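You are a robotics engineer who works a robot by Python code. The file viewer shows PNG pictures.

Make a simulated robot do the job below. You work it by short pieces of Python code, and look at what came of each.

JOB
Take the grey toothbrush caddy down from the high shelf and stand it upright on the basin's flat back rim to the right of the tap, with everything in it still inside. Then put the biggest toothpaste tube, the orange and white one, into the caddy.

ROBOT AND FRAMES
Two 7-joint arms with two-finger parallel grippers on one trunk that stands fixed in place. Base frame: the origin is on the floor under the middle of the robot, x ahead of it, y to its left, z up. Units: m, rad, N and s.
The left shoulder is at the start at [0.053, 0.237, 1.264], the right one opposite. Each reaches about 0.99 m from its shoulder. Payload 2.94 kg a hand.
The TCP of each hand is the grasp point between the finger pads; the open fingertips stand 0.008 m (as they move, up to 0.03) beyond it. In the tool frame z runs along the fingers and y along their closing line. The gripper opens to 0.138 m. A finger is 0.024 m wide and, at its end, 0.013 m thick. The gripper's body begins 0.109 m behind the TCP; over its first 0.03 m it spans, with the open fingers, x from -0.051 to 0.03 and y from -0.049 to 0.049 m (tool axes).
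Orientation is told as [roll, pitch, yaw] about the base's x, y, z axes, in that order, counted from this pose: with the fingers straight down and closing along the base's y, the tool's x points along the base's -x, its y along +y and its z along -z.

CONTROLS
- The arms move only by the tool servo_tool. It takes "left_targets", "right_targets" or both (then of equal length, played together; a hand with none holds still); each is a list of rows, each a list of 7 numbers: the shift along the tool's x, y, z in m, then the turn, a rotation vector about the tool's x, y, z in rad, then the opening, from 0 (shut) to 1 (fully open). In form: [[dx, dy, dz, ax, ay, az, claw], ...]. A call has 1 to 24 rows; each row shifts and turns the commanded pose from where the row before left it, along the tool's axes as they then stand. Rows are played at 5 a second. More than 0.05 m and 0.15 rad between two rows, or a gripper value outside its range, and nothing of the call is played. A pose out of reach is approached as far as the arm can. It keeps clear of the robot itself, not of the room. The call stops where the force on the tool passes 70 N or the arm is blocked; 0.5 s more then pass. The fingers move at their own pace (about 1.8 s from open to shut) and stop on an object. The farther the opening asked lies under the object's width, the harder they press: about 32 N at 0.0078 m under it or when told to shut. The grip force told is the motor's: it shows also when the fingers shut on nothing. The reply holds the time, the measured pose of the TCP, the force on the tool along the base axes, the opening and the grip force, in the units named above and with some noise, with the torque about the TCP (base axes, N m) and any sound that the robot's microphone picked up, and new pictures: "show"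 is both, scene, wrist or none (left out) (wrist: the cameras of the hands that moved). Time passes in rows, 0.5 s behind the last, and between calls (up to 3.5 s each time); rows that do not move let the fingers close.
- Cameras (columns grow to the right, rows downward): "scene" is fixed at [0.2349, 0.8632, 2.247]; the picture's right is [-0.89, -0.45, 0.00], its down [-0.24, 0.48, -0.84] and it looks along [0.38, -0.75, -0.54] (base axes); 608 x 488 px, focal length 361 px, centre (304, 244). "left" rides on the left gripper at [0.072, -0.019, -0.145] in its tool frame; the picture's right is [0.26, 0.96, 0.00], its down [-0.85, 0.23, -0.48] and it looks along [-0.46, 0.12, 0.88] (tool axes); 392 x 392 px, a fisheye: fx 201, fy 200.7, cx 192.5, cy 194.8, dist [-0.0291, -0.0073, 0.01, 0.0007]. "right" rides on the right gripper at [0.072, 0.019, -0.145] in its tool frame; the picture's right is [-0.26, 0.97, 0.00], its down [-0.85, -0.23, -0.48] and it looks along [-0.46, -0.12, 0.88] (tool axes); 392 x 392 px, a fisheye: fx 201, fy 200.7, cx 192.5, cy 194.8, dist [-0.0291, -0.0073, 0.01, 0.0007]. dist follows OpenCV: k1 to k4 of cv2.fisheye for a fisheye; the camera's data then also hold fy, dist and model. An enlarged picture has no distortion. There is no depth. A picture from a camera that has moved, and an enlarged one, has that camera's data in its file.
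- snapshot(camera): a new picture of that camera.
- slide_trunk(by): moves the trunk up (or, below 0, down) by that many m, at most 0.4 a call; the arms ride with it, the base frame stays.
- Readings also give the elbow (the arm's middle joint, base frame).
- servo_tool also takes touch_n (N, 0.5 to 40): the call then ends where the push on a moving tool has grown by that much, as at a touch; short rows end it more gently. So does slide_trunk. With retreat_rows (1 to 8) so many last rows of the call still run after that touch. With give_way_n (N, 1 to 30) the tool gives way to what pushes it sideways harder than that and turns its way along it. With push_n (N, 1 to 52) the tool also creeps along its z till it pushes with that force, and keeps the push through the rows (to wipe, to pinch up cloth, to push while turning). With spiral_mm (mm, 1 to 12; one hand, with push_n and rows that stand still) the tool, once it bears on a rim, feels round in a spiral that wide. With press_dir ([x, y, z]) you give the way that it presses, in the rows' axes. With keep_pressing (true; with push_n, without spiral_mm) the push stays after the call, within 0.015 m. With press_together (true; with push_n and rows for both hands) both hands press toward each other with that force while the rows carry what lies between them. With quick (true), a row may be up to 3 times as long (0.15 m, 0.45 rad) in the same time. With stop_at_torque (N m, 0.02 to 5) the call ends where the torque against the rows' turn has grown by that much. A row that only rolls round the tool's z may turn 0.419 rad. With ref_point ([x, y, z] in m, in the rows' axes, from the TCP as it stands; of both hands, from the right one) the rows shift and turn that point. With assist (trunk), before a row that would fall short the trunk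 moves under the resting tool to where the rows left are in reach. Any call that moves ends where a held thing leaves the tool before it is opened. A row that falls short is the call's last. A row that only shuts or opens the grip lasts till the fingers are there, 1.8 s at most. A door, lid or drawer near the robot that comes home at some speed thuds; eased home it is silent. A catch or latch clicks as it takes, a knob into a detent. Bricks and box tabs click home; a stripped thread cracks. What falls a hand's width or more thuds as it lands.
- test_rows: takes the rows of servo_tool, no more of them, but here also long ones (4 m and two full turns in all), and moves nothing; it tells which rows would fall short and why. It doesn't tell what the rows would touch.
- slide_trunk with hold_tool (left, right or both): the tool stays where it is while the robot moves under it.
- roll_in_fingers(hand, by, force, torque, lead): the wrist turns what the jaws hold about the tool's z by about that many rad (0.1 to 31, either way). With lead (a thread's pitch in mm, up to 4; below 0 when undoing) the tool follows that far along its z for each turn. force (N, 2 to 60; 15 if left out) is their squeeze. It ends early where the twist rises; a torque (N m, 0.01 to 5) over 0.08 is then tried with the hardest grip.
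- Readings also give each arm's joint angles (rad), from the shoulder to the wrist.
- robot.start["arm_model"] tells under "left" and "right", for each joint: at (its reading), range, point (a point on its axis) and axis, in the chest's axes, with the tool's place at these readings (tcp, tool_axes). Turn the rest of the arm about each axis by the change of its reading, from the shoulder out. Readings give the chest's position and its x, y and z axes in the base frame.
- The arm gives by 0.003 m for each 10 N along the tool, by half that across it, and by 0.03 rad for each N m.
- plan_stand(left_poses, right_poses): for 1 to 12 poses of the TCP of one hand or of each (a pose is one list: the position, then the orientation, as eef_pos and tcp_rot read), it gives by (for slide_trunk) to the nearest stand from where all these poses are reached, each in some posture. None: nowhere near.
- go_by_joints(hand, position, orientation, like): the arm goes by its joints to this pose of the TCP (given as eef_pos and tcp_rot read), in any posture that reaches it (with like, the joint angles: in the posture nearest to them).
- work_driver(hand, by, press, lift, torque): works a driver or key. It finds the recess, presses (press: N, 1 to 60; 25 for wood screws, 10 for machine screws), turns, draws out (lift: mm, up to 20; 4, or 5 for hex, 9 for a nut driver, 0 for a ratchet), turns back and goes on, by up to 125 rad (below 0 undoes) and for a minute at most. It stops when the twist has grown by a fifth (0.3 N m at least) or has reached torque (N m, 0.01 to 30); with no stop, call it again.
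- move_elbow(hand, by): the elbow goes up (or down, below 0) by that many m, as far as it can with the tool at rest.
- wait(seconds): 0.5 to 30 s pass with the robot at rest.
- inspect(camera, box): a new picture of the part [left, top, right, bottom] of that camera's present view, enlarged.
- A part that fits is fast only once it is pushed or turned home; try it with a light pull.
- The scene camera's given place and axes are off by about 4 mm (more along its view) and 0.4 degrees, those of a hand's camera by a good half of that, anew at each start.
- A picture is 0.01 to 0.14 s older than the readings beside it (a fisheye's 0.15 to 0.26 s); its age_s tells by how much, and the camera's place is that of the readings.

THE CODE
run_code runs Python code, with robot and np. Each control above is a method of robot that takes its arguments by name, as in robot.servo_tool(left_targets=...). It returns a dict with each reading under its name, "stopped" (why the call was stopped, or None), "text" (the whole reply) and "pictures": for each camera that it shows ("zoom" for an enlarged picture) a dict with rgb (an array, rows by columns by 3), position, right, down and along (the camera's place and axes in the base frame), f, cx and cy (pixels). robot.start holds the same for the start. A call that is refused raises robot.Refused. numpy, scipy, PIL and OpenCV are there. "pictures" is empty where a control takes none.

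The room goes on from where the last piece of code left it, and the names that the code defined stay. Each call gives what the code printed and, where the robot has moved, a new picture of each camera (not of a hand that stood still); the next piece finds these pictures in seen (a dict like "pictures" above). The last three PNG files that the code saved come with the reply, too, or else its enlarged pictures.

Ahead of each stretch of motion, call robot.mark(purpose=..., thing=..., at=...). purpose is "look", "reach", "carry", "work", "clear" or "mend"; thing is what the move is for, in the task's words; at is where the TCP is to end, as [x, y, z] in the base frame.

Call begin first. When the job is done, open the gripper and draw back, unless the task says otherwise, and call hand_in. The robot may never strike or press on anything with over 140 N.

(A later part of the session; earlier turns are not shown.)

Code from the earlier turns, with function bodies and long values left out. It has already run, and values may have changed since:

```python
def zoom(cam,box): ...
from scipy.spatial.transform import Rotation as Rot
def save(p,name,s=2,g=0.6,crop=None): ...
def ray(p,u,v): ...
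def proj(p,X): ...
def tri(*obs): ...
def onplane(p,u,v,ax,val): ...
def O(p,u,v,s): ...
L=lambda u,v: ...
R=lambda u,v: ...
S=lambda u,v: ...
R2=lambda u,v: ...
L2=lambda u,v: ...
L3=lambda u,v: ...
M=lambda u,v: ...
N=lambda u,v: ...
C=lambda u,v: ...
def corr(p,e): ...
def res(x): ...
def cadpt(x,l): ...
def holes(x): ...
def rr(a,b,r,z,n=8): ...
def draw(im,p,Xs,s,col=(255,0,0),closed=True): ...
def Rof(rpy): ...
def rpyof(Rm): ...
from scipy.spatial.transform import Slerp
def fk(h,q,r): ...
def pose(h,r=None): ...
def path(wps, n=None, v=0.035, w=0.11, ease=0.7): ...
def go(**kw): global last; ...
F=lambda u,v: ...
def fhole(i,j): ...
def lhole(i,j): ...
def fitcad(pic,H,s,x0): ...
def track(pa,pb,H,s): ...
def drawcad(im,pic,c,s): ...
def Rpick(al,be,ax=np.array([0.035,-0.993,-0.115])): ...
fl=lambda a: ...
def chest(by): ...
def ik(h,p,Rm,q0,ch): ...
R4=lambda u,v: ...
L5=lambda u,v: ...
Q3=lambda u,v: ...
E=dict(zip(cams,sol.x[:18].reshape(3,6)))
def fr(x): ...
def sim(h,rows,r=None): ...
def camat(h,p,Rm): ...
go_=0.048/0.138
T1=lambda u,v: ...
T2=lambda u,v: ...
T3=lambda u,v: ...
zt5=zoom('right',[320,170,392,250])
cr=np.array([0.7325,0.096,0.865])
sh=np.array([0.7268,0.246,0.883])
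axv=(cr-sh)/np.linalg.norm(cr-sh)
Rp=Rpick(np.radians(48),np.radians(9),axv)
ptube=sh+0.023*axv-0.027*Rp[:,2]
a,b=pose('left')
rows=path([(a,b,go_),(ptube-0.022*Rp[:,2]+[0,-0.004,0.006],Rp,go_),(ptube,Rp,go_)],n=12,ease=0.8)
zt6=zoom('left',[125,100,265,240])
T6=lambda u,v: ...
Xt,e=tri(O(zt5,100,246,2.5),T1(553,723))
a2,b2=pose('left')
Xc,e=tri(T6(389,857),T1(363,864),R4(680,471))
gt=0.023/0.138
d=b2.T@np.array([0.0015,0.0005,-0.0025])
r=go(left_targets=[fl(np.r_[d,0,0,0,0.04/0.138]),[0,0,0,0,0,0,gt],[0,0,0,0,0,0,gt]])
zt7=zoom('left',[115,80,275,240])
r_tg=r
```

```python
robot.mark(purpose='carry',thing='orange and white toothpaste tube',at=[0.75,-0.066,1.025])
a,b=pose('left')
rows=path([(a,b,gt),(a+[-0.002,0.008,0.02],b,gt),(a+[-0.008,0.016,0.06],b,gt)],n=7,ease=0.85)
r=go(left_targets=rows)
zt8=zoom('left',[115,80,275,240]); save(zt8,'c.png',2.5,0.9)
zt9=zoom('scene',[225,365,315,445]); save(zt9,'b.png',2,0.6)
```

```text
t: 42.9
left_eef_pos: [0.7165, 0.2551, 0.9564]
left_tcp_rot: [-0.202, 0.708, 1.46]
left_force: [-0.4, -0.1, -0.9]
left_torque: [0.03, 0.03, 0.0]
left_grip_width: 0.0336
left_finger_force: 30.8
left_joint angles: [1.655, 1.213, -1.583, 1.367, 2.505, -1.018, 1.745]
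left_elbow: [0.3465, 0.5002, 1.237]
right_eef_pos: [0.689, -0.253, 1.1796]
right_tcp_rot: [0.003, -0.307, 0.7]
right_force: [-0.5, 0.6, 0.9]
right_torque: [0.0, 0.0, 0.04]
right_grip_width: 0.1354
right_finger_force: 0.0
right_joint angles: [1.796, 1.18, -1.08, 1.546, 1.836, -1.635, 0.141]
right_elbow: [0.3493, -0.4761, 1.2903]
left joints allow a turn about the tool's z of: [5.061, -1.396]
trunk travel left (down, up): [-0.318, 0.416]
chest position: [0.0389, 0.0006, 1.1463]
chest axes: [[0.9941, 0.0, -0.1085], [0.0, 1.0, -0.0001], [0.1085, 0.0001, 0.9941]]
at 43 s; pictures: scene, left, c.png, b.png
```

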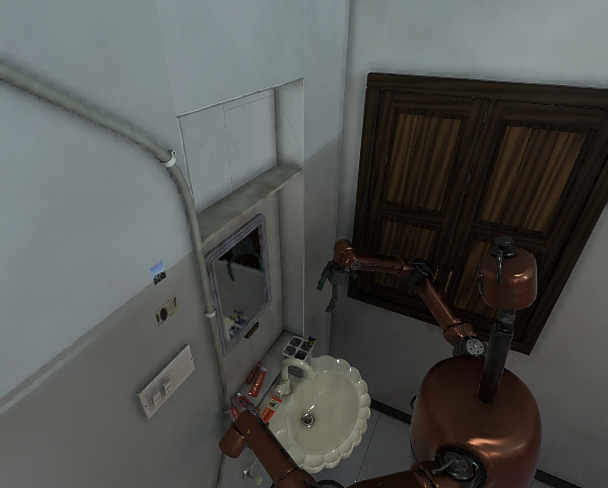

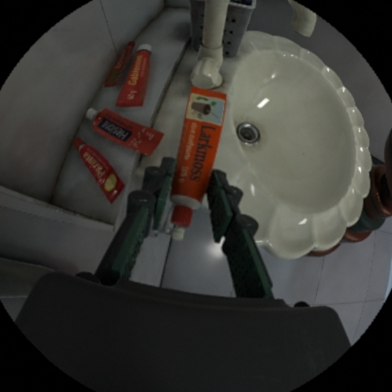

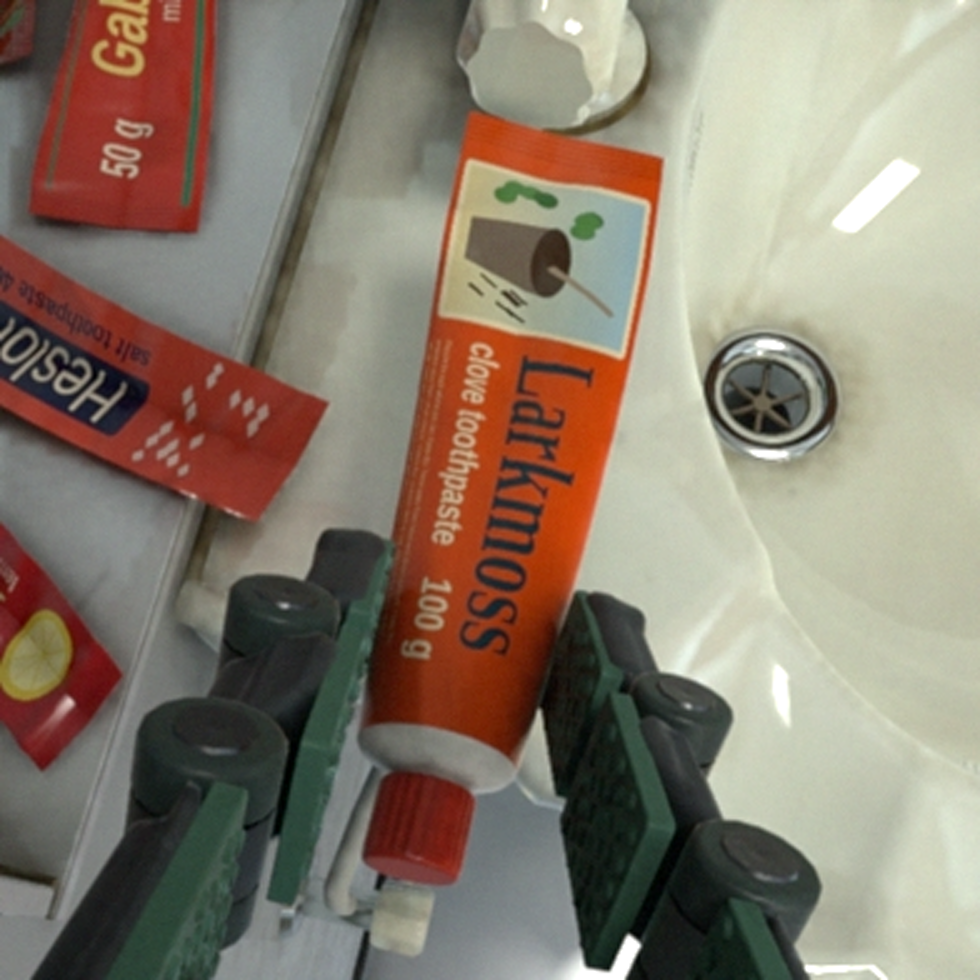

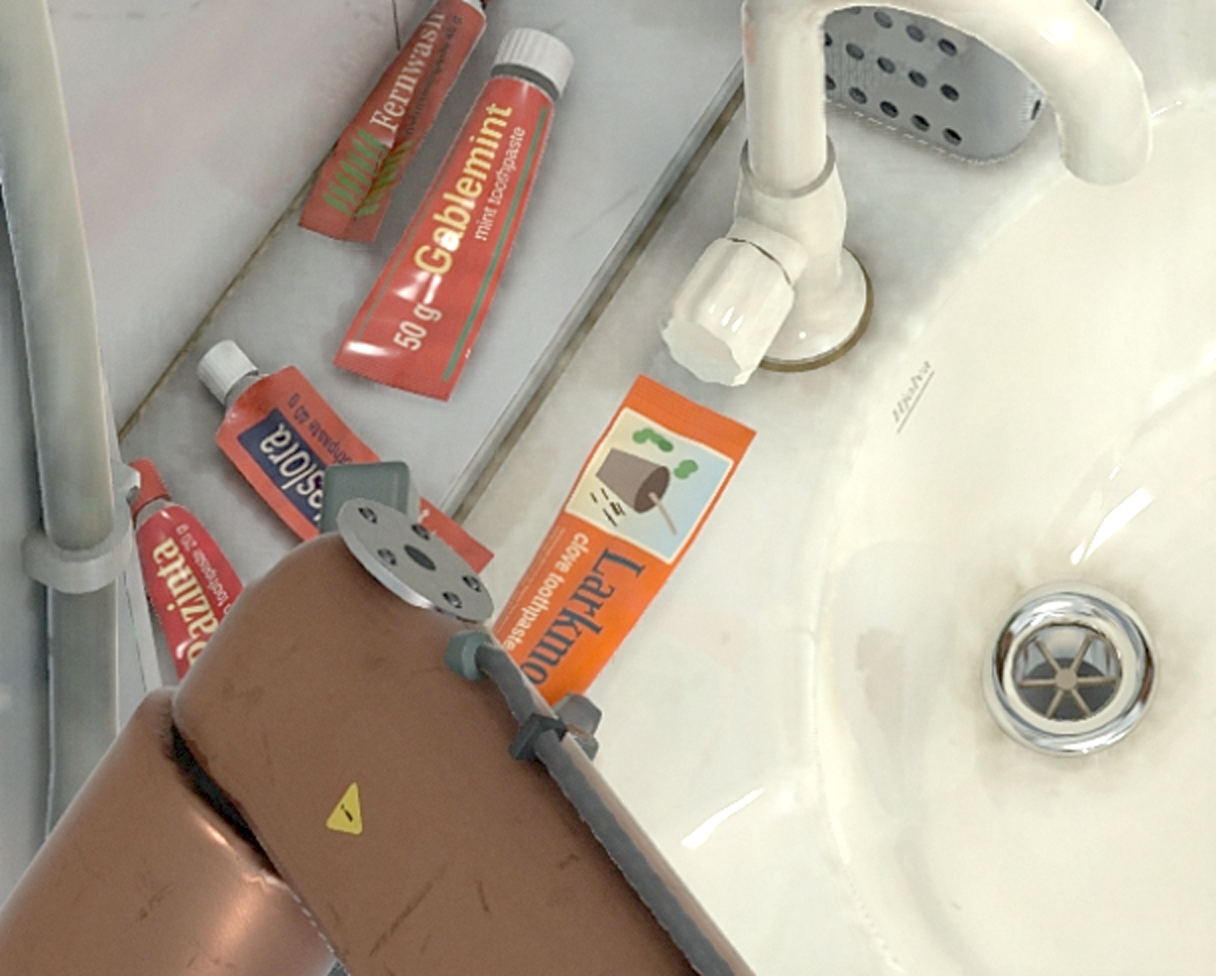

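```python
T7=lambda u,v:O(zt7,u,v,2.5); ag,bg=pose('left',r_tg)
tl=lambda Xw:bg.T@(Xw-ag)
cA,cB=tl(onplane(*T7(663,158),2,0.8645)),tl(onplane(*T7(471,113),2,0.8645))
sC=tl((onplane(*T7(359,740),2,0.882)+onplane(*T7(518,770),2,0.882))/2); cC=(cA+cB)/2
u=(cC-sC)/np.linalg.norm(cC-sC); print(cA,cB,np.linalg.norm(cA-cB),sC,u,np.linalg.norm(cC-sC))
a,b=pose('left'); zt9c=corr(zt9,E['scene'])
print((proj(zt9c,[a+b@cA,a+b@cB])+0.5)*2-0.5,'seen (756,430) (640,376); before:',(proj(zt9c,[ag+bg@cA,ag+bg@cB])+0.5)*2-0.5)
yv=np.array([0,1.,0]); yv-=u*(u@yv); yv/=np.linalg.norm(yv)
Ft=np.stack([np.cross(yv,-u),yv,-u],1)   # tube frame in tool: z up the tube
Wt=Rot.from_euler('zyx',[np.radians(7),np.radians(5),np.radians(-3)]).as_matrix()
Ri=Wt@Ft.T; upv=Wt[:,2]; print(rpyof(Ri),upv,Ri@(cA-cB))
hole=np.array([0.767,-0.069,0.993])
above=hole+0.022*upv-Ri@cC; print(above)
sl=Slerp([0,1],Rot.from_matrix([b,Ri])); Rk=lambda t:sl(t).as_matrix()
rows=path([(a,b,gt),([0.705,0.235,1.10],Rk(0.3),gt),([0.715,0.15,1.24],Rk(0.68),gt),([0.74,0.03,1.275],Rk(0.95),gt),(above+[0.002,0.012,0.06],Ri,gt),(above,Ri,gt)],n=24,ease=0.65)
print(max(np.linalg.norm(w[:3]) for w in rows),max(np.linalg.norm(w[3:6]) for w in rows))
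tap=np.array([[0.737,0.028,z] for z in np.linspace(0.86,1.01,16)]+[[0.68+0.057*np.cos(t),0.022+0.006*np.cos(t),1.01+0.06*np.sin(t)] for t in np.linspace(0,3.3,20)]+[[0.735,0.078,0.917]])
for o in sim('left',rows):
    pp=np.array([o[3]+o[4]@(sC+(c-sC)*t) for c in (cA,cB,cC) for t in np.linspace(0,1,8)])
    print(o[0].round(2),round(o[1],2),o[2].ravel().round(2),(o[3]+o[4]@cC).round(3),round(np.linalg.norm(pp[:,None]-tap[None],axis=2).min()-0.014,3))
print(robot.test_rows(left_targets=rows)['text'])
```

```text
[0.088  0.0209 0.119 ] [ 0.0854 -0.0238  0.1259] 0.04527504211247484 [-0.0153 -0.0022  0.0095] [0.6703 0.0051 0.7421] 0.1521840671252996
[[765.8591 425.7616]
 [650.7445 367.129 ]] seen (756,430) (640,376); before: [[771.1853 487.526 ]
 [659.3649 429.6615]]
[-0.0579 -0.6408  0.1569] [0.0872 0.0521 0.9948] [-0.0117  0.0437  0.0019]
[ 0.7641 -0.06    1.1646]
0.03715546492288153 0.11016049556123221
[ 1.68  1.22 -1.59  1.38  2.48 -1.03  1.75] 0.0 [0.34 0.5  1.25 0.68 0.42 1.16] [0.722 0.11  0.931] 0.021
[ 1.72  1.23 -1.6   1.4   2.45 -1.05  1.75] 0.0 [0.34 0.5  1.26 0.68 0.41 1.19] [0.716 0.111 0.942] 0.026
[ 1.77  1.23 -1.6   1.43  2.41 -1.07  1.75] 0.0 [0.34 0.5  1.27 0.68 0.4  1.21] [0.71  0.111 0.955] 0.036
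[ 1.82  1.24 -1.61  1.45  2.36 -1.1   1.75] 0.0 [0.34 0.49 1.28 0.67 0.39 1.24] [0.703 0.111 0.969] 0.049
[ 1.87  1.24 -1.61  1.47  2.32 -1.13  1.75] 0.0 [0.33 0.49 1.29 0.67 0.38 1.27] [0.696 0.111 0.985] 0.064
[ 1.93  1.23 -1.61  1.49  2.27 -1.17  1.73] 0.0 [0.33 0.48 1.31 0.67 0.36 1.3 ] [0.69  0.111 1.002] 0.066
[ 1.98  1.22 -1.61  1.5   2.22 -1.21  1.71] 0.0 [0.33 0.48 1.32 0.66 0.34 1.33] [0.685 0.112 1.019] 0.067
[ 2.03  1.2  -1.6   1.5   2.17 -1.26  1.69] 0.0 [0.33 0.47 1.34 0.66 0.32 1.36] [0.682 0.112 1.035] 0.064
[ 2.08  1.17 -1.6   1.49  2.13 -1.3   1.66] 0.0 [0.33 0.46 1.35 0.65 0.29 1.39] [0.681 0.109 1.053] 0.059
[ 2.13  1.13 -1.6   1.48  2.09 -1.33  1.62] 0.0 [0.34 0.44 1.36 0.64 0.27 1.42] [0.682 0.105 1.07 ] 0.054
[ 2.17  1.09 -1.59  1.47  2.05 -1.36  1.58] 0.0 [0.34 0.43 1.37 0.64 0.24 1.44] [0.684 0.1   1.085] 0.051
[ 2.21  1.05 -1.59  1.46  2.   -1.38  1.55] 0.0 [0.34 0.41 1.38 0.63 0.21 1.46] [0.687 0.093 1.097] 0.05
[ 2.24  1.01 -1.59  1.46  1.96 -1.39  1.51] 0.0 [0.34 0.39 1.39 0.62 0.18 1.48] [0.692 0.086 1.106] 0.048
[ 2.26  0.96 -1.6   1.46  1.91 -1.39  1.47] 0.0 [0.35 0.38 1.4  0.61 0.15 1.48] [0.698 0.076 1.112] 0.046
[ 2.29  0.9  -1.6   1.44  1.86 -1.39  1.44] 0.0 [0.35 0.35 1.41 0.61 0.12 1.49] [0.707 0.061 1.118] 0.046
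[ 2.31  0.84 -1.61  1.42  1.81 -1.39  1.4 ] 0.0 [0.36 0.33 1.41 0.6  0.08 1.49] [0.719 0.042 1.123] 0.049
[ 2.32  0.77 -1.62  1.39  1.76 -1.38  1.36] 0.0 [0.36 0.3  1.42 0.6  0.04 1.49] [0.731 0.024 1.126] 0.053
[ 2.32  0.69 -1.63  1.35  1.72 -1.36  1.33] 0.0 [0.37 0.28 1.41 0.6  0.01 1.48] [0.744 0.001 1.124] 0.054
[ 2.31  0.61 -1.64  1.29  1.7  -1.34  1.33] 0.0 [ 0.38  0.25  1.4   0.61 -0.02  1.47] [ 0.758 -0.028  1.108] 0.056
[ 2.29  0.55 -1.65  1.25  1.67 -1.31  1.34] 0.0 [ 0.38  0.23  1.39  0.61 -0.05  1.44] [ 0.768 -0.049  1.088] 0.063
[ 2.27  0.53 -1.67  1.27  1.64 -1.29  1.36] 0.0 [ 0.39  0.22  1.39  0.61 -0.06  1.42] [ 0.771 -0.058  1.069] 0.064
[ 2.26  0.52 -1.68  1.3   1.62 -1.27  1.4 ] 0.0 [ 0.39  0.22  1.38  0.61 -0.07  1.41] [ 0.771 -0.064  1.05 ] 0.064
[ 2.24  0.52 -1.69  1.33  1.6  -1.25  1.44] 0.0 [ 0.4   0.22  1.38  0.61 -0.07  1.39] [ 0.77  -0.067  1.031] 0.065
[ 2.23  0.52 -1.71  1.36  1.58 -1.23  1.47] 0.0 [ 0.4   0.22  1.37  0.61 -0.07  1.37] [ 0.769 -0.068  1.015] 0.065
every row is in reach
at 43 s; pictures: scene
```

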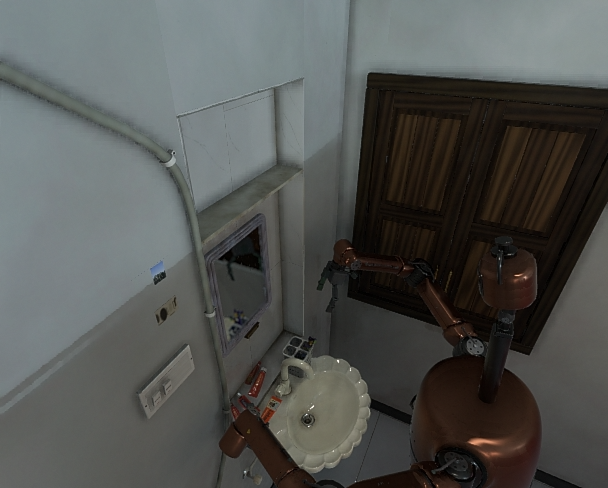

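```python
robot.mark(purpose='carry',thing='orange and white toothpaste tube',at=[0.753,-0.067,1.03])
r=go(left_targets=rows)
zi1=zoom('left',[160,45,260,145]); save(zi1,'a.png',2.5,0.7)
zi2=zoom('right',[215,135,290,210]); save(zi2,'b.png',2.5,0.6)
zi3=zoom('scene',[255,300,335,380]); save(zi3,'c.png',2,0.6)
```

```text
t: 48.3
left_eef_pos: [0.7623, -0.061, 1.1647]
left_tcp_rot: [-0.058, -0.641, 0.15]
left_force: [0.4, 0.5, -0.8]
left_torque: [-0.02, 0.01, -0.01]
left_grip_width: 0.0336
left_finger_force: 30.7
left_joint angles: [2.227, 0.527, -1.696, 1.375, 1.569, -1.232, 1.47]
left_elbow: [0.3995, 0.2232, 1.3721]
right_eef_pos: [0.6888, -0.2536, 1.1795]
right_tcp_rot: [0.002, -0.31, 0.699]
right_force: [-0.3, -0.1, 0.4]
right_torque: [0.04, -0.03, -0.02]
right_grip_width: 0.1354
right_finger_force: 0.0
right_joint angles: [1.796, 1.18, -1.08, 1.545, 1.838, -1.635, 0.141]
right_elbow: [0.3493, -0.4761, 1.2903]
left joints allow a turn about the tool's z of: [4.363, -1.396]
trunk travel left (down, up): [-0.318, 0.416]
chest position: [0.0389, 0.0001, 1.146]
chest axes: [[0.9941, 0.0, -0.1087], [0.0, 1.0, 0.0004], [0.1087, -0.0004, 0.9941]]
at 48 s; pictures: scene, left, a.png, b.png, c.png
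```

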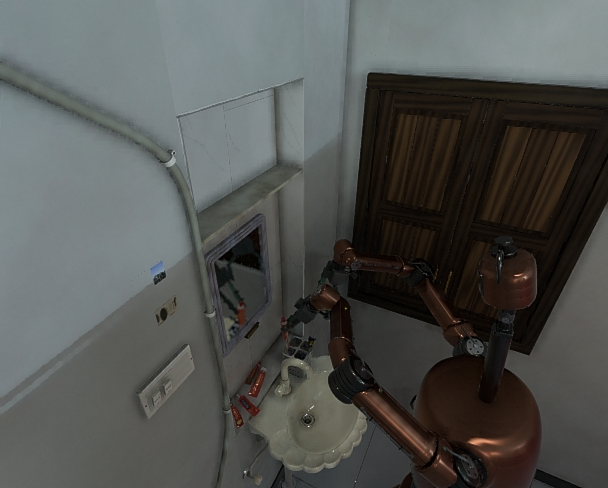

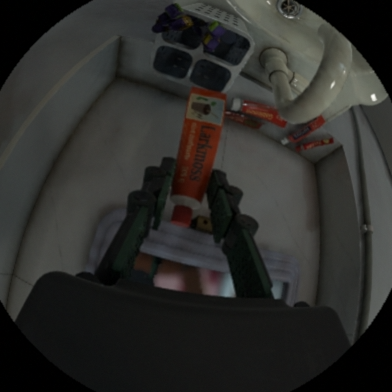

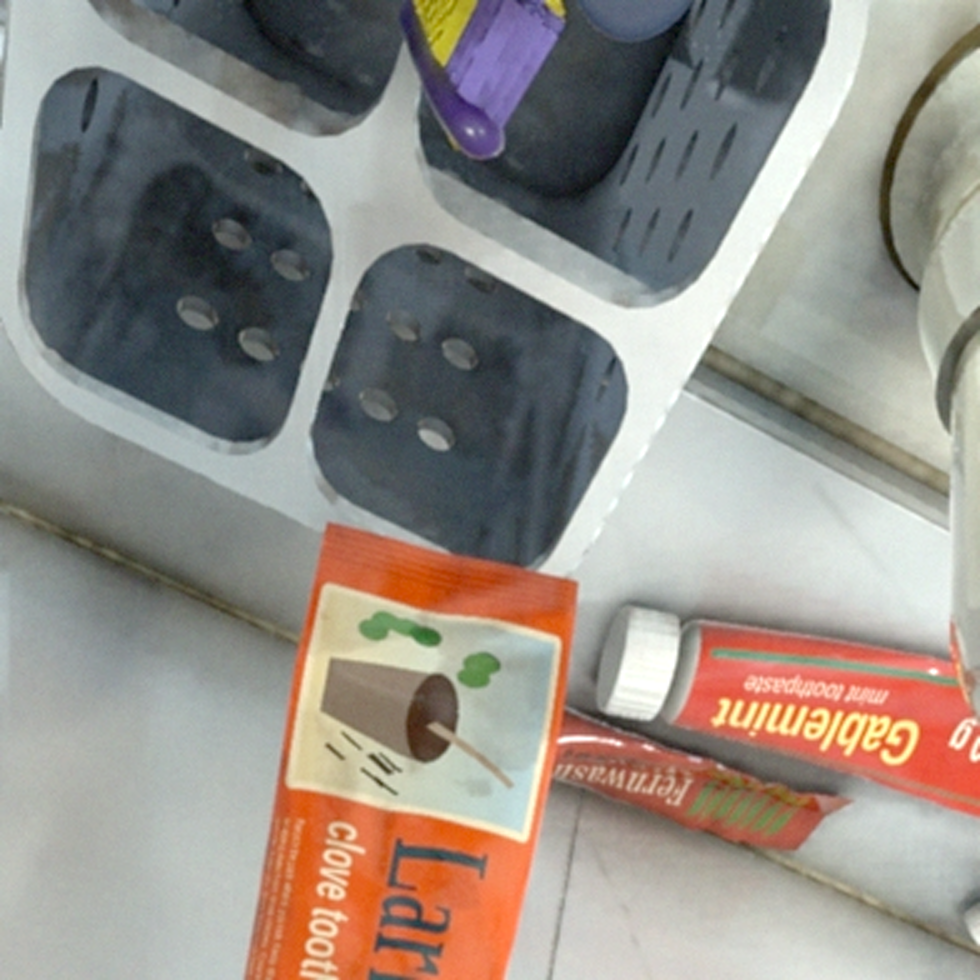

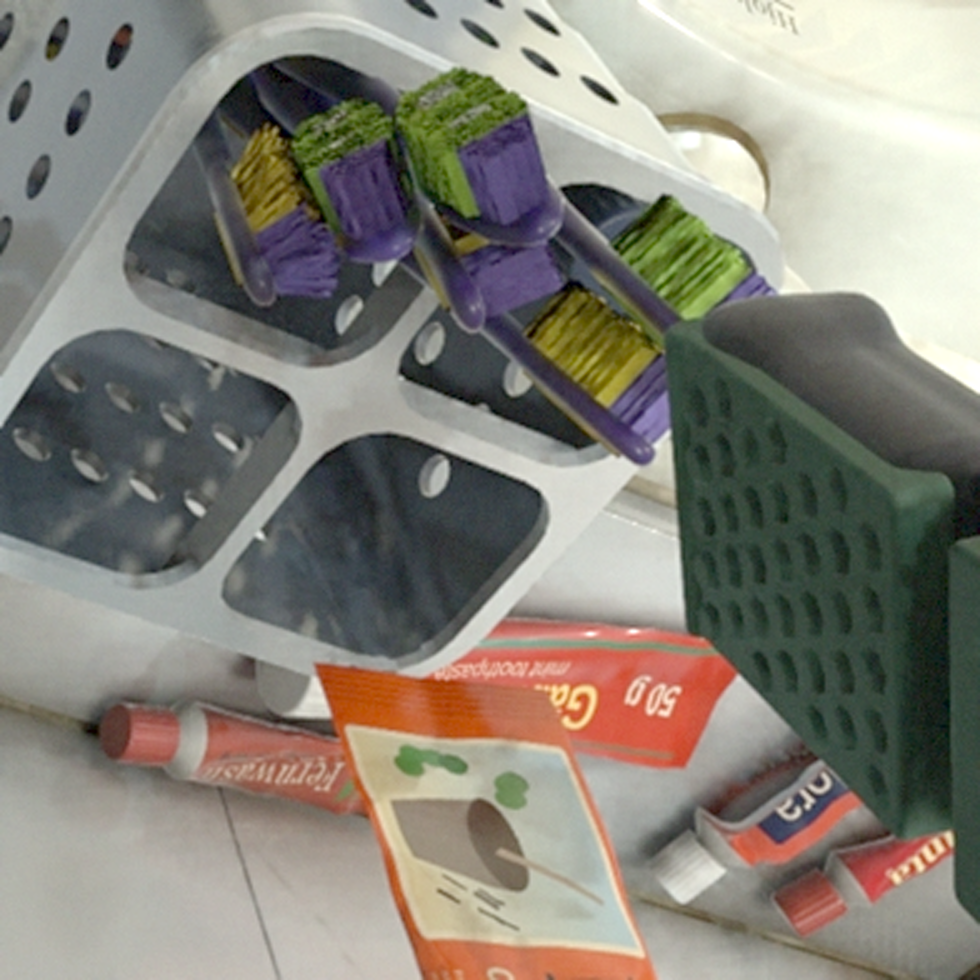

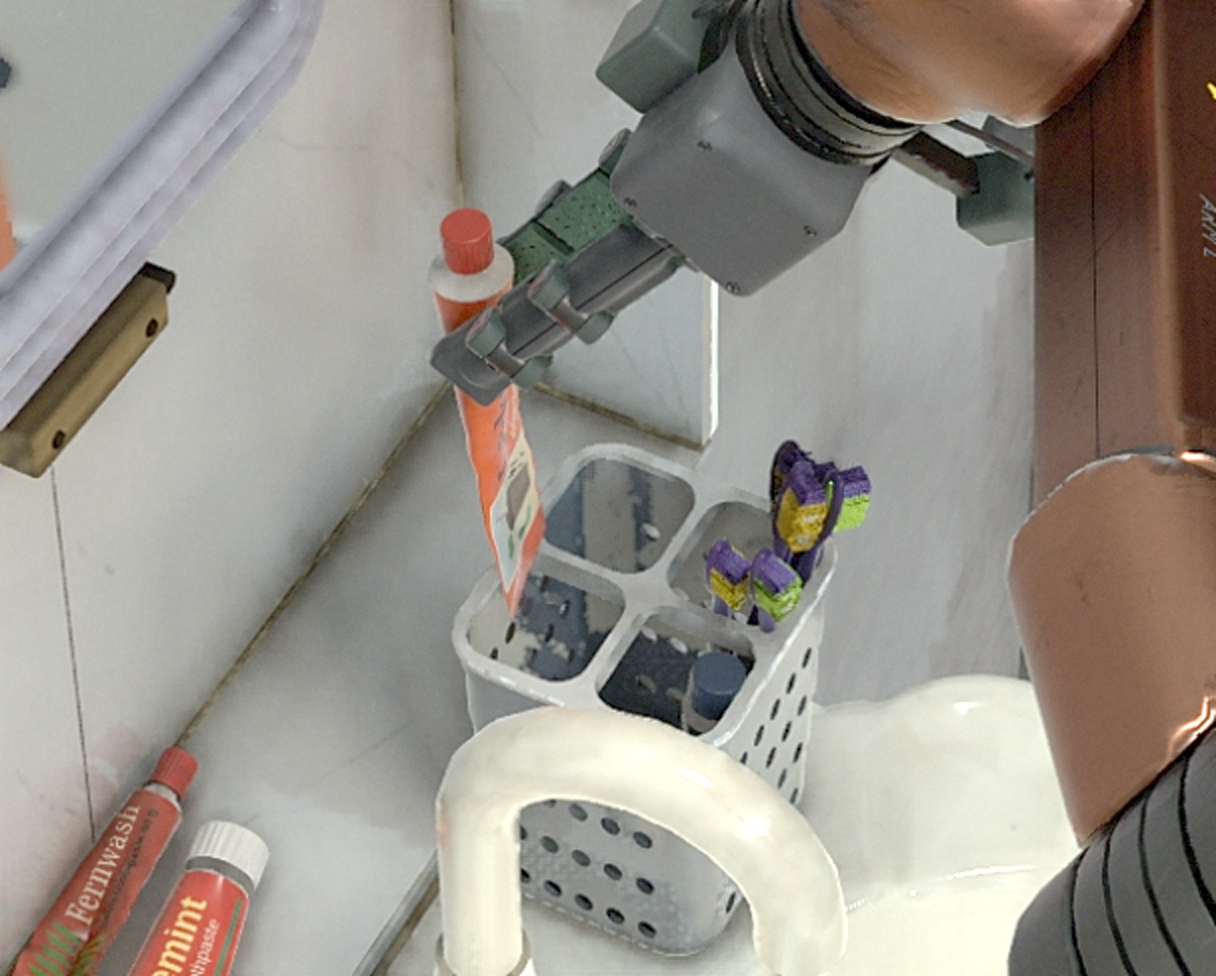

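```python
I1=lambda u,v:O(zi1,u,v,2.5); I2=lambda u,v:O(zi2,u,v,2.5); zi3c=corr(zi3,E['scene']); I3=lambda u,v:O(zi3c,u,v,2)
ctr=[]
for I,d in ((I1,dict(front=(520,288),left=(590,485),back=(420,539),right=(332,365))),(I2,dict(front=(478,459),left=(500,590),back=(300,637),right=(282,505))),(I3,dict(front=(606,641),left=(515,669),back=(485,597),right=(578,569)))):
    q={n:onplane(*I(*uv),2,0.993) for n,uv in d.items()}; c=np.array([(q['front'][0]+q['back'][0])/2,(q['left'][1]+q['right'][1])/2,0.993]); ctr.append(c)
    print(c,q['back'][0]-q['front'][0],q['left'][1]-q['right'][1])
def shift(o,d): p=dict(o[0]); p['position']=p['position']+d; return (p,o[1],o[2])
A=tri(I1(576,581),shift(I2(548,693),ctr[0]-ctr[1]),shift(I3(512,618),ctr[0]-ctr[2]))
B=tri(I1(328,523),shift(I2(315,663),ctr[0]-ctr[1]),shift(I3(546,522),ctr[0]-ctr[2]))
print(A,B,(A[0]+B[0])/2-ctr[0])
a,b=pose('left'); print(a+b@cA,a+b@cB)
print('ybrush',tri(I1(482,138),I2(640,452)))
zi4=zoom('left',[145,0,255,70]); save(zi4,'a.png',2.5,0.5)
```

```text
[ 0.7595 -0.0728  0.993 ] 0.04611786777749405 0.050587887030939735
[ 0.7659 -0.0682  0.993 ] 0.047044336688618515 0.05092606440969191
[ 0.7688 -0.0709  0.993 ] 0.0483585144597285 0.0502025412832201
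(array([ 0.7591, -0.047 ,  1.0204]), array([0.0002, 0.0006, 0.0006])) (array([ 0.7693, -0.0907,  1.02  ]), array([0.0007, 0.0005, 0.0005])) [0.0046 0.0039 0.0272]
[ 0.7614 -0.047   1.0159] [ 0.7728 -0.0908  1.014 ]
ybrush (array([ 0.702 , -0.0889,  1.0475]), array([0.0029, 0.0029]))
at 48 s; pictures: a.png
```

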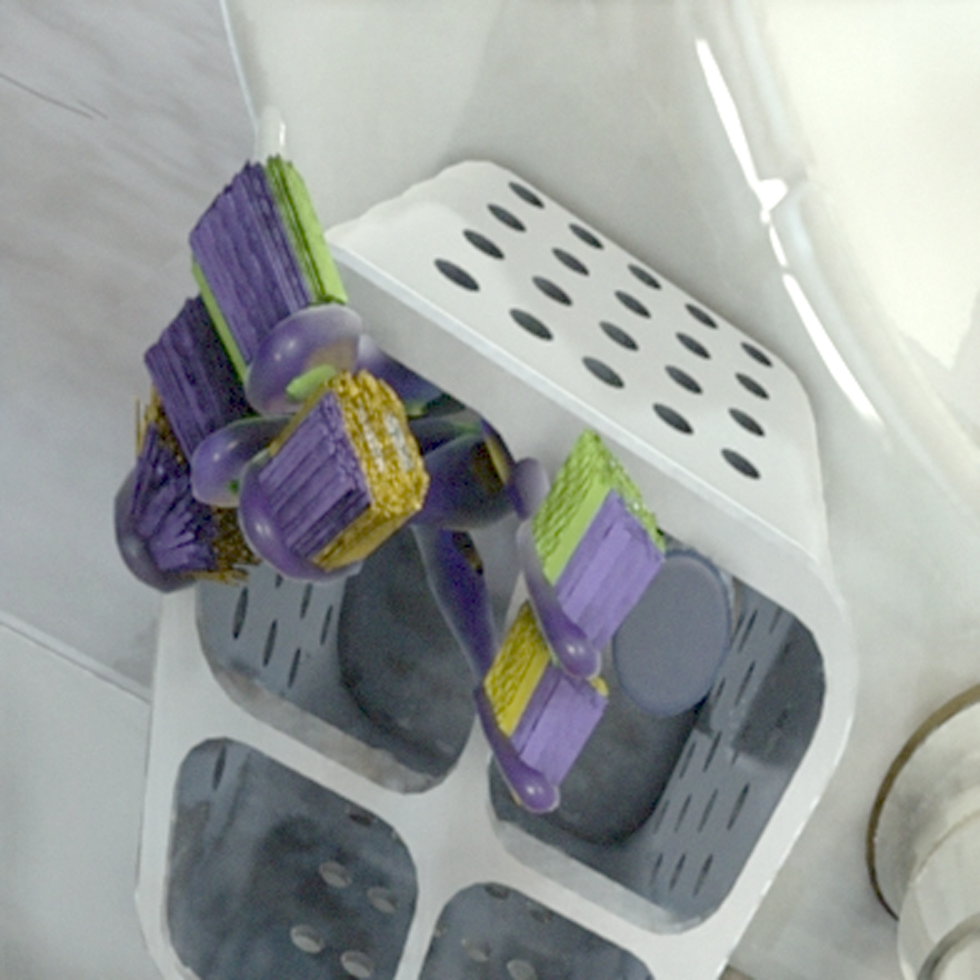

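```python
corr_=np.array([-0.0018,-0.0024,0])
pend=a+corr_-0.135*upv+[0,-0.0005,0]
print(pend,'tip corner',pend+b@[0.012,0.025,0.029],'brush in tool',b.T@(np.array([0.704,-0.088,1.048])-pend))
for l in ([0.03,0.049,-0.109],[0.035,0.05,-0.14],[0.1,0.0,-0.15]): print(pend+b@l,np.linalg.norm(tap-(pend+b@l),axis=1).min()-0.014)
robot.mark(purpose='carry',thing='orange and white toothpaste tube',at=fl(pend))
rows=path([(a,b,gt),(a+corr_-0.016*upv,b,gt),(pend,b,gt)],n=24,ease=0.5)
r=go(left_targets=rows,touch_n=3.5)
zj1=zoom('left',[110,70,290,250]); save(zj1,'a.png',2.5,0.7)
zj2=zoom('right',[205,120,305,215]); save(zj2,'b.png',2.5,0.6)
zj3=zoom('scene',[255,310,335,390]); save(zj3,'c.png',2,0.6)
```

```text
[ 0.7487 -0.0709  1.0304] tip corner [ 0.7537 -0.0466  0.9989] brush in tool [ 0.027  -0.0126 -0.0414]
[ 0.654  -0.0294  1.0974] 0.04463334456097902
[ 0.6314 -0.03    1.1192] 0.06388993466881551
[ 0.5796 -0.0877  1.0906] 0.11266407032816346
t: 55.2
left_eef_pos: [0.7497, -0.0692, 1.0316]
left_tcp_rot: [-0.059, -0.64, 0.152]
left_force: [-0.1, -0.8, -0.2]
left_torque: [0.02, 0.02, 0.0]
left_grip_width: 0.0336
left_finger_force: 30.3
left_joint angles: [2.098, 0.497, -1.806, 1.55, 1.363, -1.107, 1.733]
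left_elbow: [0.4243, 0.2269, 1.3235]
right_eef_pos: [0.689, -0.2535, 1.1794]
right_tcp_rot: [0.002, -0.31, 0.699]
right_force: [-0.3, 0.0, 0.3]
right_torque: [0.0, -0.02, 0.01]
right_grip_width: 0.1354
right_finger_force: 0.1
right_joint angles: [1.794, 1.18, -1.08, 1.546, 1.836, -1.634, 0.141]
right_elbow: [0.3493, -0.4761, 1.2903]
left joints allow a turn about the tool's z of: [4.712, -2.443]
trunk travel left (down, up): [-0.318, 0.416]
chest position: [0.0401, -0.0004, 1.1465]
chest axes: [[0.9942, 0.0, -0.1079], [0.0, 1.0, 0.0003], [0.1079, -0.0003, 0.9942]]
at 55 s; pictures: scene, left, a.png, b.png, c.png
```

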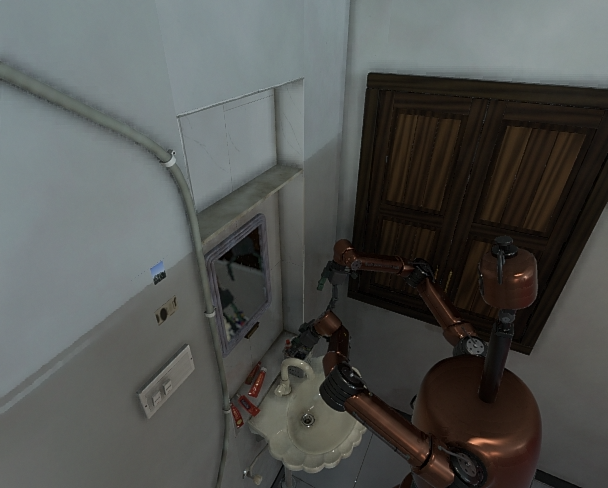

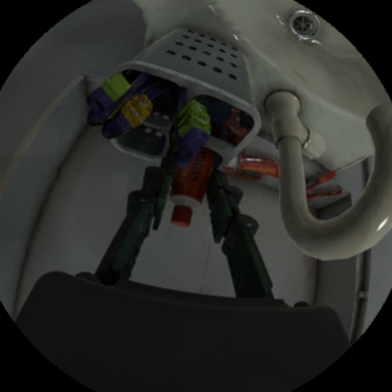

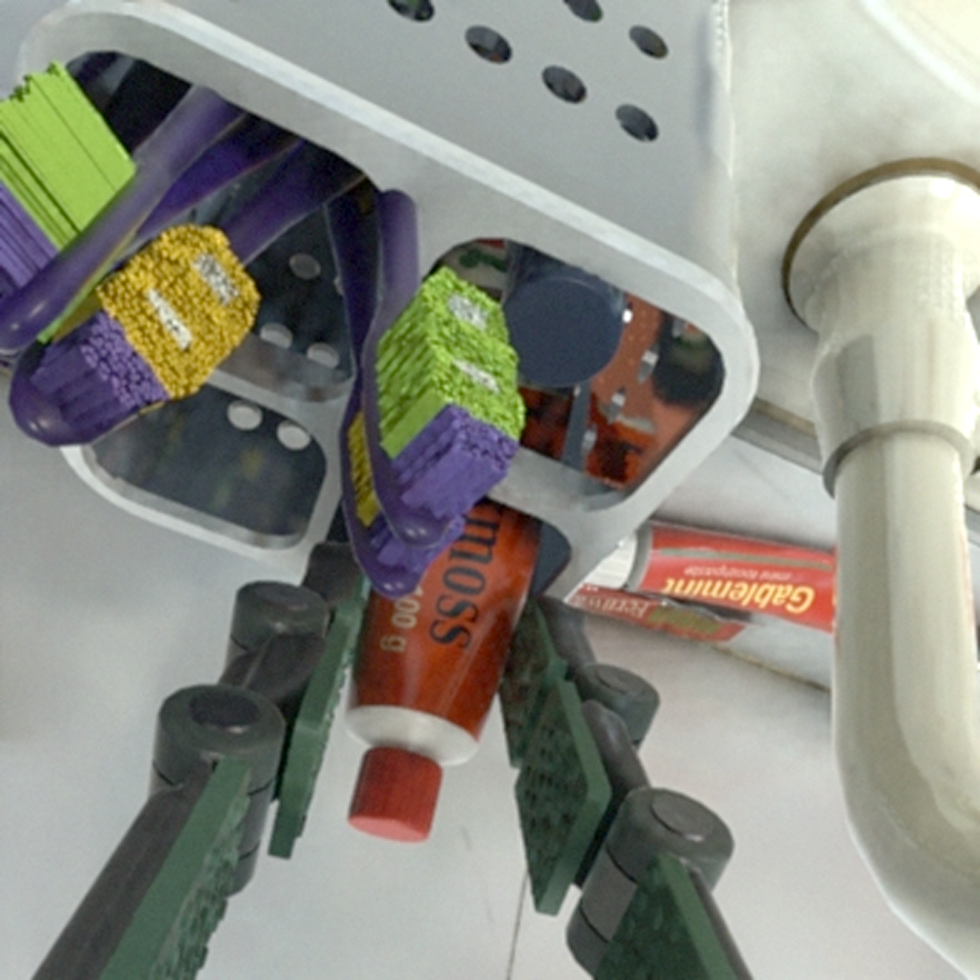

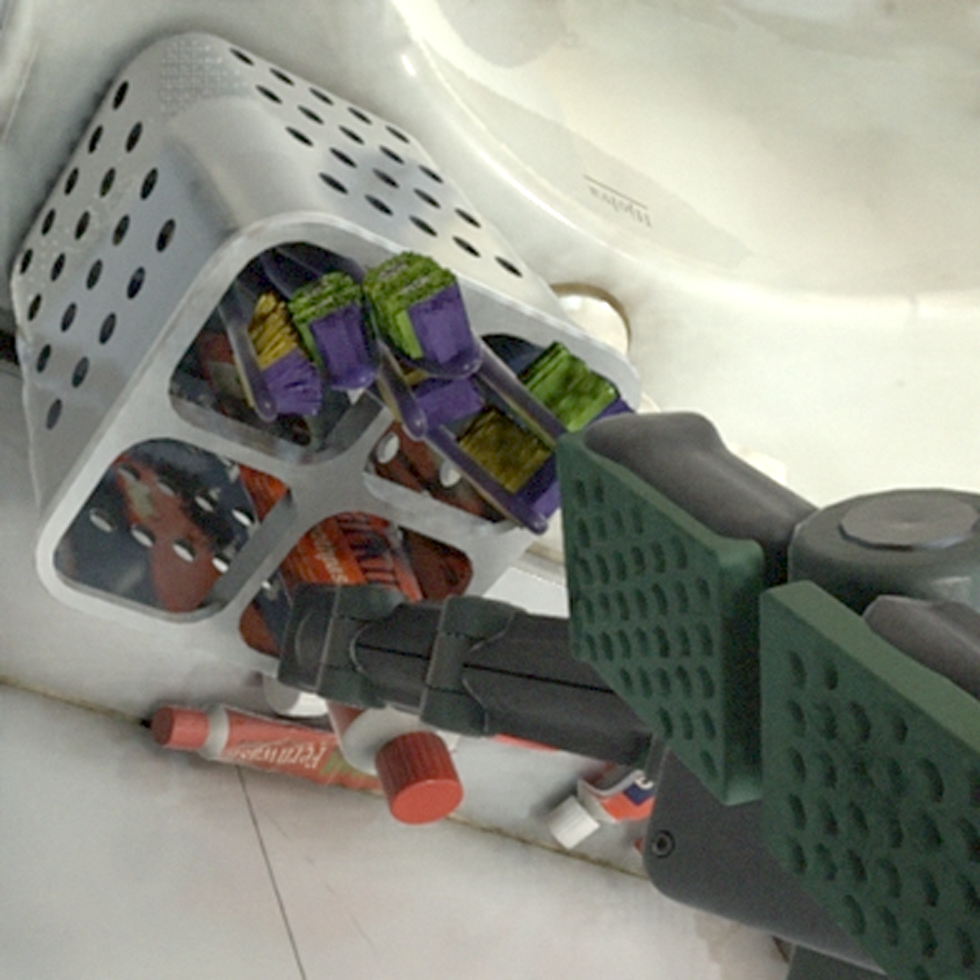

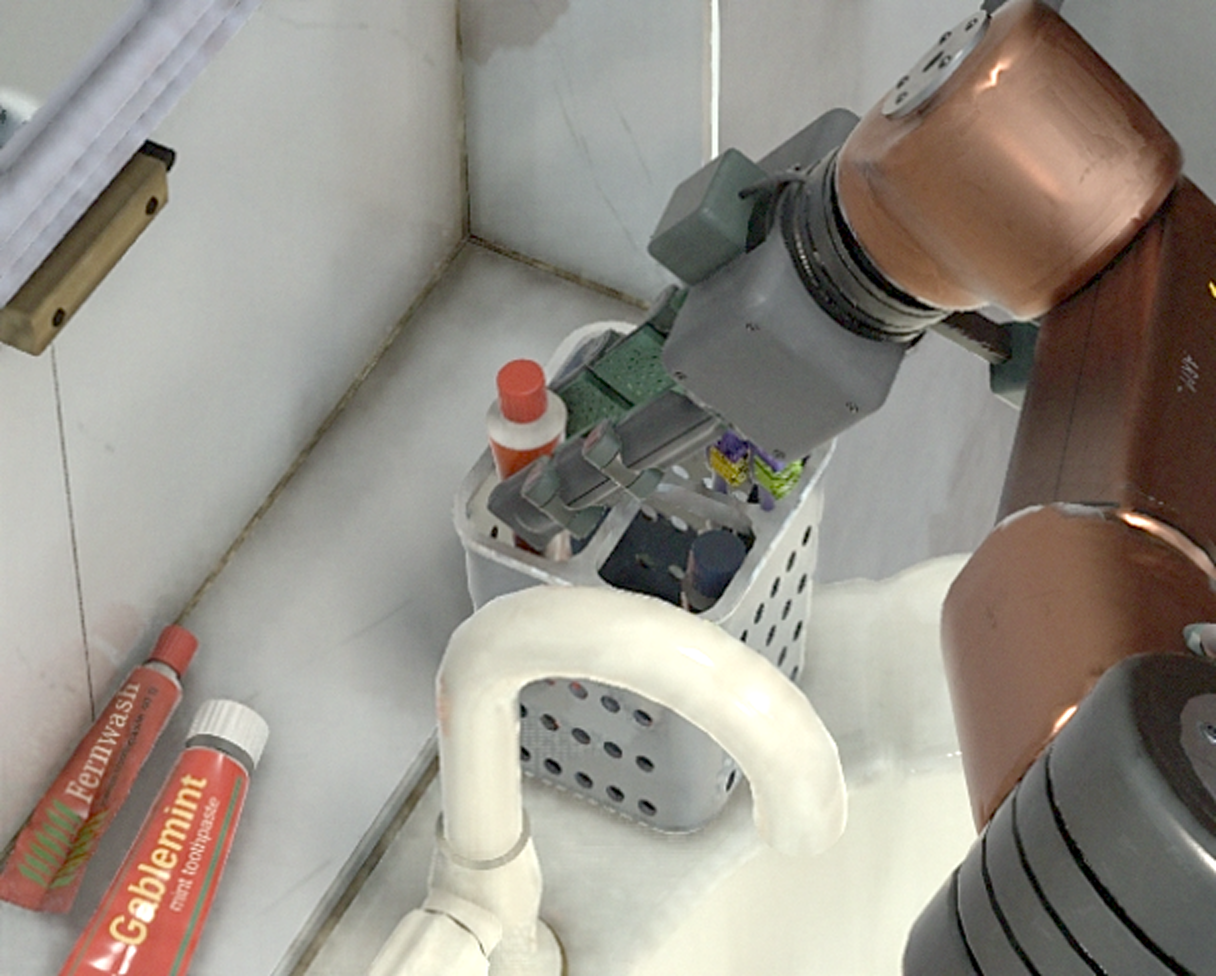

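```python
a,b=pose('left')
robot.mark(purpose='clear',thing='orange and white toothpaste tube',at=[0.66,0.05,1.25])
r=go(left_targets=[fl(np.r_[b.T@(-0.002*upv),0,0,0,gt])]*2+[[0,0,0,0,0,0,0.052/0.138]])
zj1=zoom('left',[110,70,290,250]); save(zj1,'a.png',2.5,0.7)
zj3=zoom('scene',[255,310,335,390]); save(zj3,'c.png',2,0.6)
```

```text
t: 56.2
left_eef_pos: [0.7498, -0.0697, 1.0279]
left_tcp_rot: [-0.058, -0.64, 0.154]
left_force: [1.2, -0.2, -0.7]
left_torque: [-0.04, 0.03, 0.0]
left_grip_width: 0.0514
left_finger_force: 0.0
left_joint angles: [2.093, 0.494, -1.808, 1.548, 1.358, -1.105, 1.735]
left_elbow: [0.4267, 0.2257, 1.3226]
right_eef_pos: [0.689, -0.2535, 1.1794]
right_tcp_rot: [0.002, -0.31, 0.699]
right_force: [-1.0, -1.0, 0.2]
right_torque: [0.02, 0.01, 0.02]
right_grip_width: 0.1354
right_finger_force: 0.1
right_joint angles: [1.794, 1.18, -1.082, 1.546, 1.836, -1.634, 0.141]
right_elbow: [0.3493, -0.4761, 1.2903]
left joints allow a turn about the tool's z of: [4.712, -2.443]
trunk travel left (down, up): [-0.318, 0.416]
chest position: [0.0401, -0.0004, 1.1465]
chest axes: [[0.9942, 0.0, -0.1079], [0.0, 1.0, 0.0003], [0.1079, -0.0003, 0.9942]]
at 56 s; pictures: scene, left, a.png, c.png
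```

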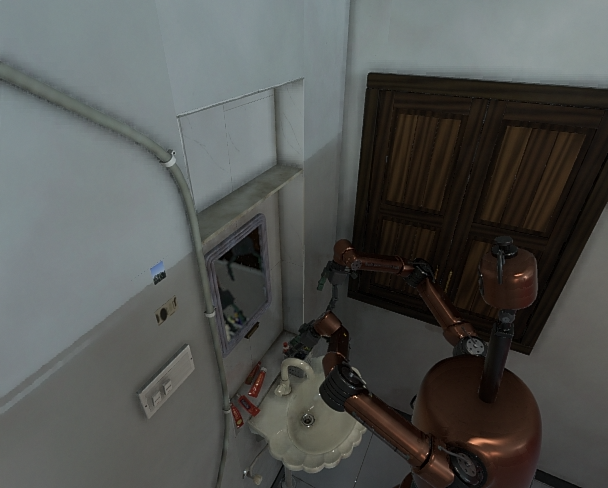

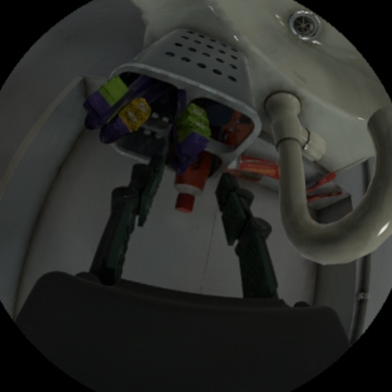

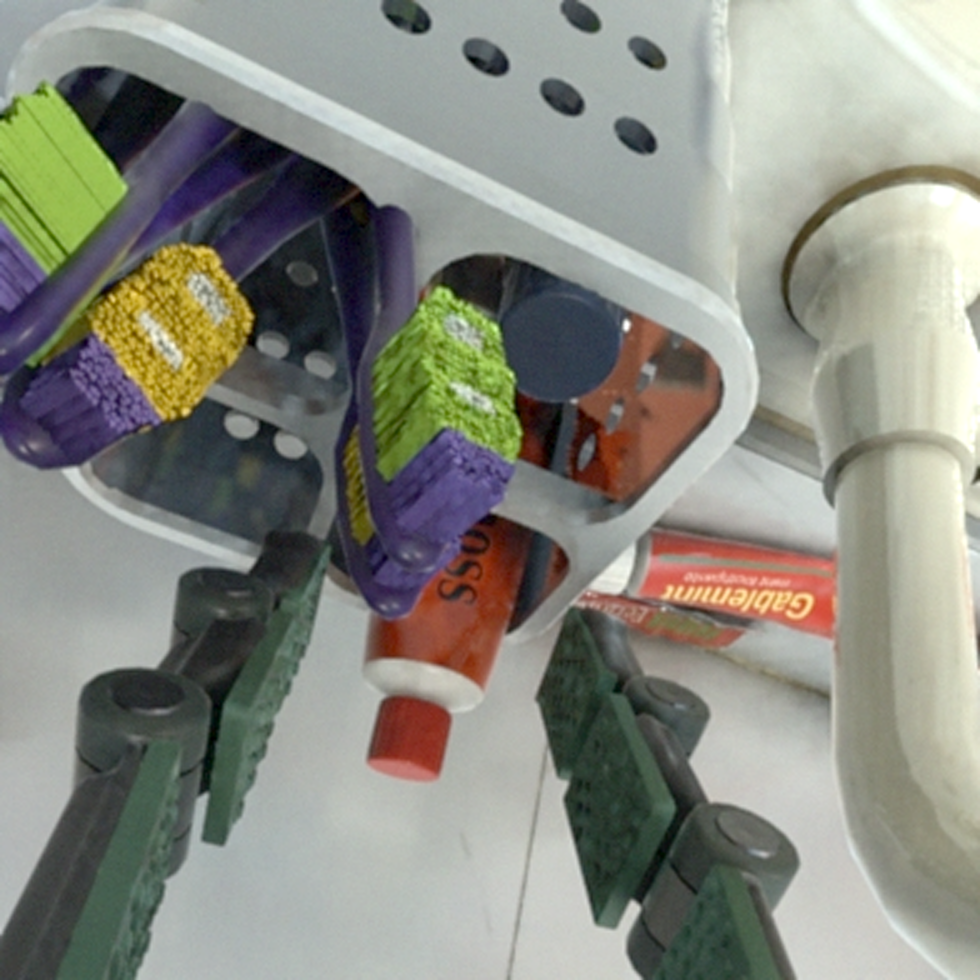

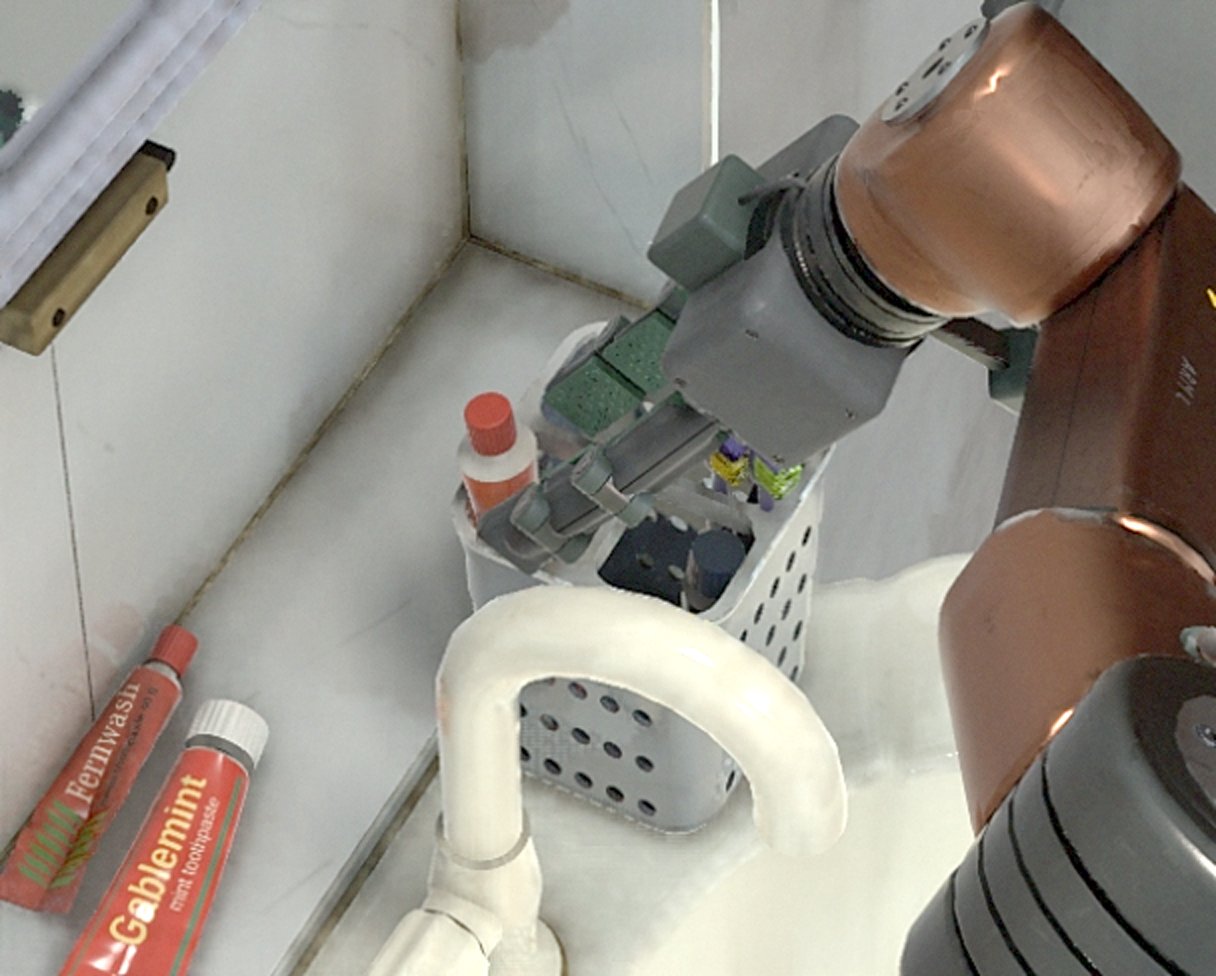

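```python
a,b=pose('left'); g0=0.052/0.138
pe=[0.68,0.07,1.25]
robot.mark(purpose='clear',thing='orange and white toothpaste tube',at=pe)
rows=path([(a,b,g0),(a+[-0.008,0,0.06],b,g0),(a+[-0.022,0.008,0.13],b,g0),(pe,b,0.8)],n=12)
t=robot.test_rows(left_targets=rows)['text']; print(t)
if 'every row is in reach' in t:
    r=go(left_targets=rows)
    save(zoom('left',[90,10,270,140]),'a.png',2.5,0.7)
    save(zoom('right',[195,100,305,210]),'b.png',2.5,0.6)
    save(zoom('scene',[220,320,340,440]),'c.png',2,0.6)
```

```text
every row is in reach
t: 59.2
left_eef_pos: [0.6803, 0.0706, 1.2503]
left_tcp_rot: [-0.059, -0.649, 0.152]
left_force: [-0.2, 0.2, 0.7]
left_torque: [-0.05, -0.02, 0.01]
left_grip_width: 0.1099
left_finger_force: 0.2
left_joint angles: [2.356, 0.951, -1.655, 1.798, 1.639, -1.325, 1.463]
left_elbow: [0.3304, 0.364, 1.4232]
right_eef_pos: [0.689, -0.2536, 1.1793]
right_tcp_rot: [0.002, -0.31, 0.699]
right_force: [0.1, -0.9, -0.3]
right_torque: [0.02, -0.01, -0.02]
right_grip_width: 0.1354
right_finger_force: 0.0
right_joint angles: [1.796, 1.18, -1.08, 1.546, 1.836, -1.635, 0.141]
right_elbow: [0.3493, -0.4761, 1.2903]
left joints allow a turn about the tool's z of: [4.363, -1.571]
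trunk travel left (down, up): [-0.318, 0.416]
chest position: [0.0398, 0.0001, 1.1466]
chest axes: [[0.9941, 0.0, -0.1084], [0.0, 1.0, 0.0004], [0.1084, -0.0004, 0.9941]]
at 59 s; pictures: scene, left, a.png, b.png, c.png
```

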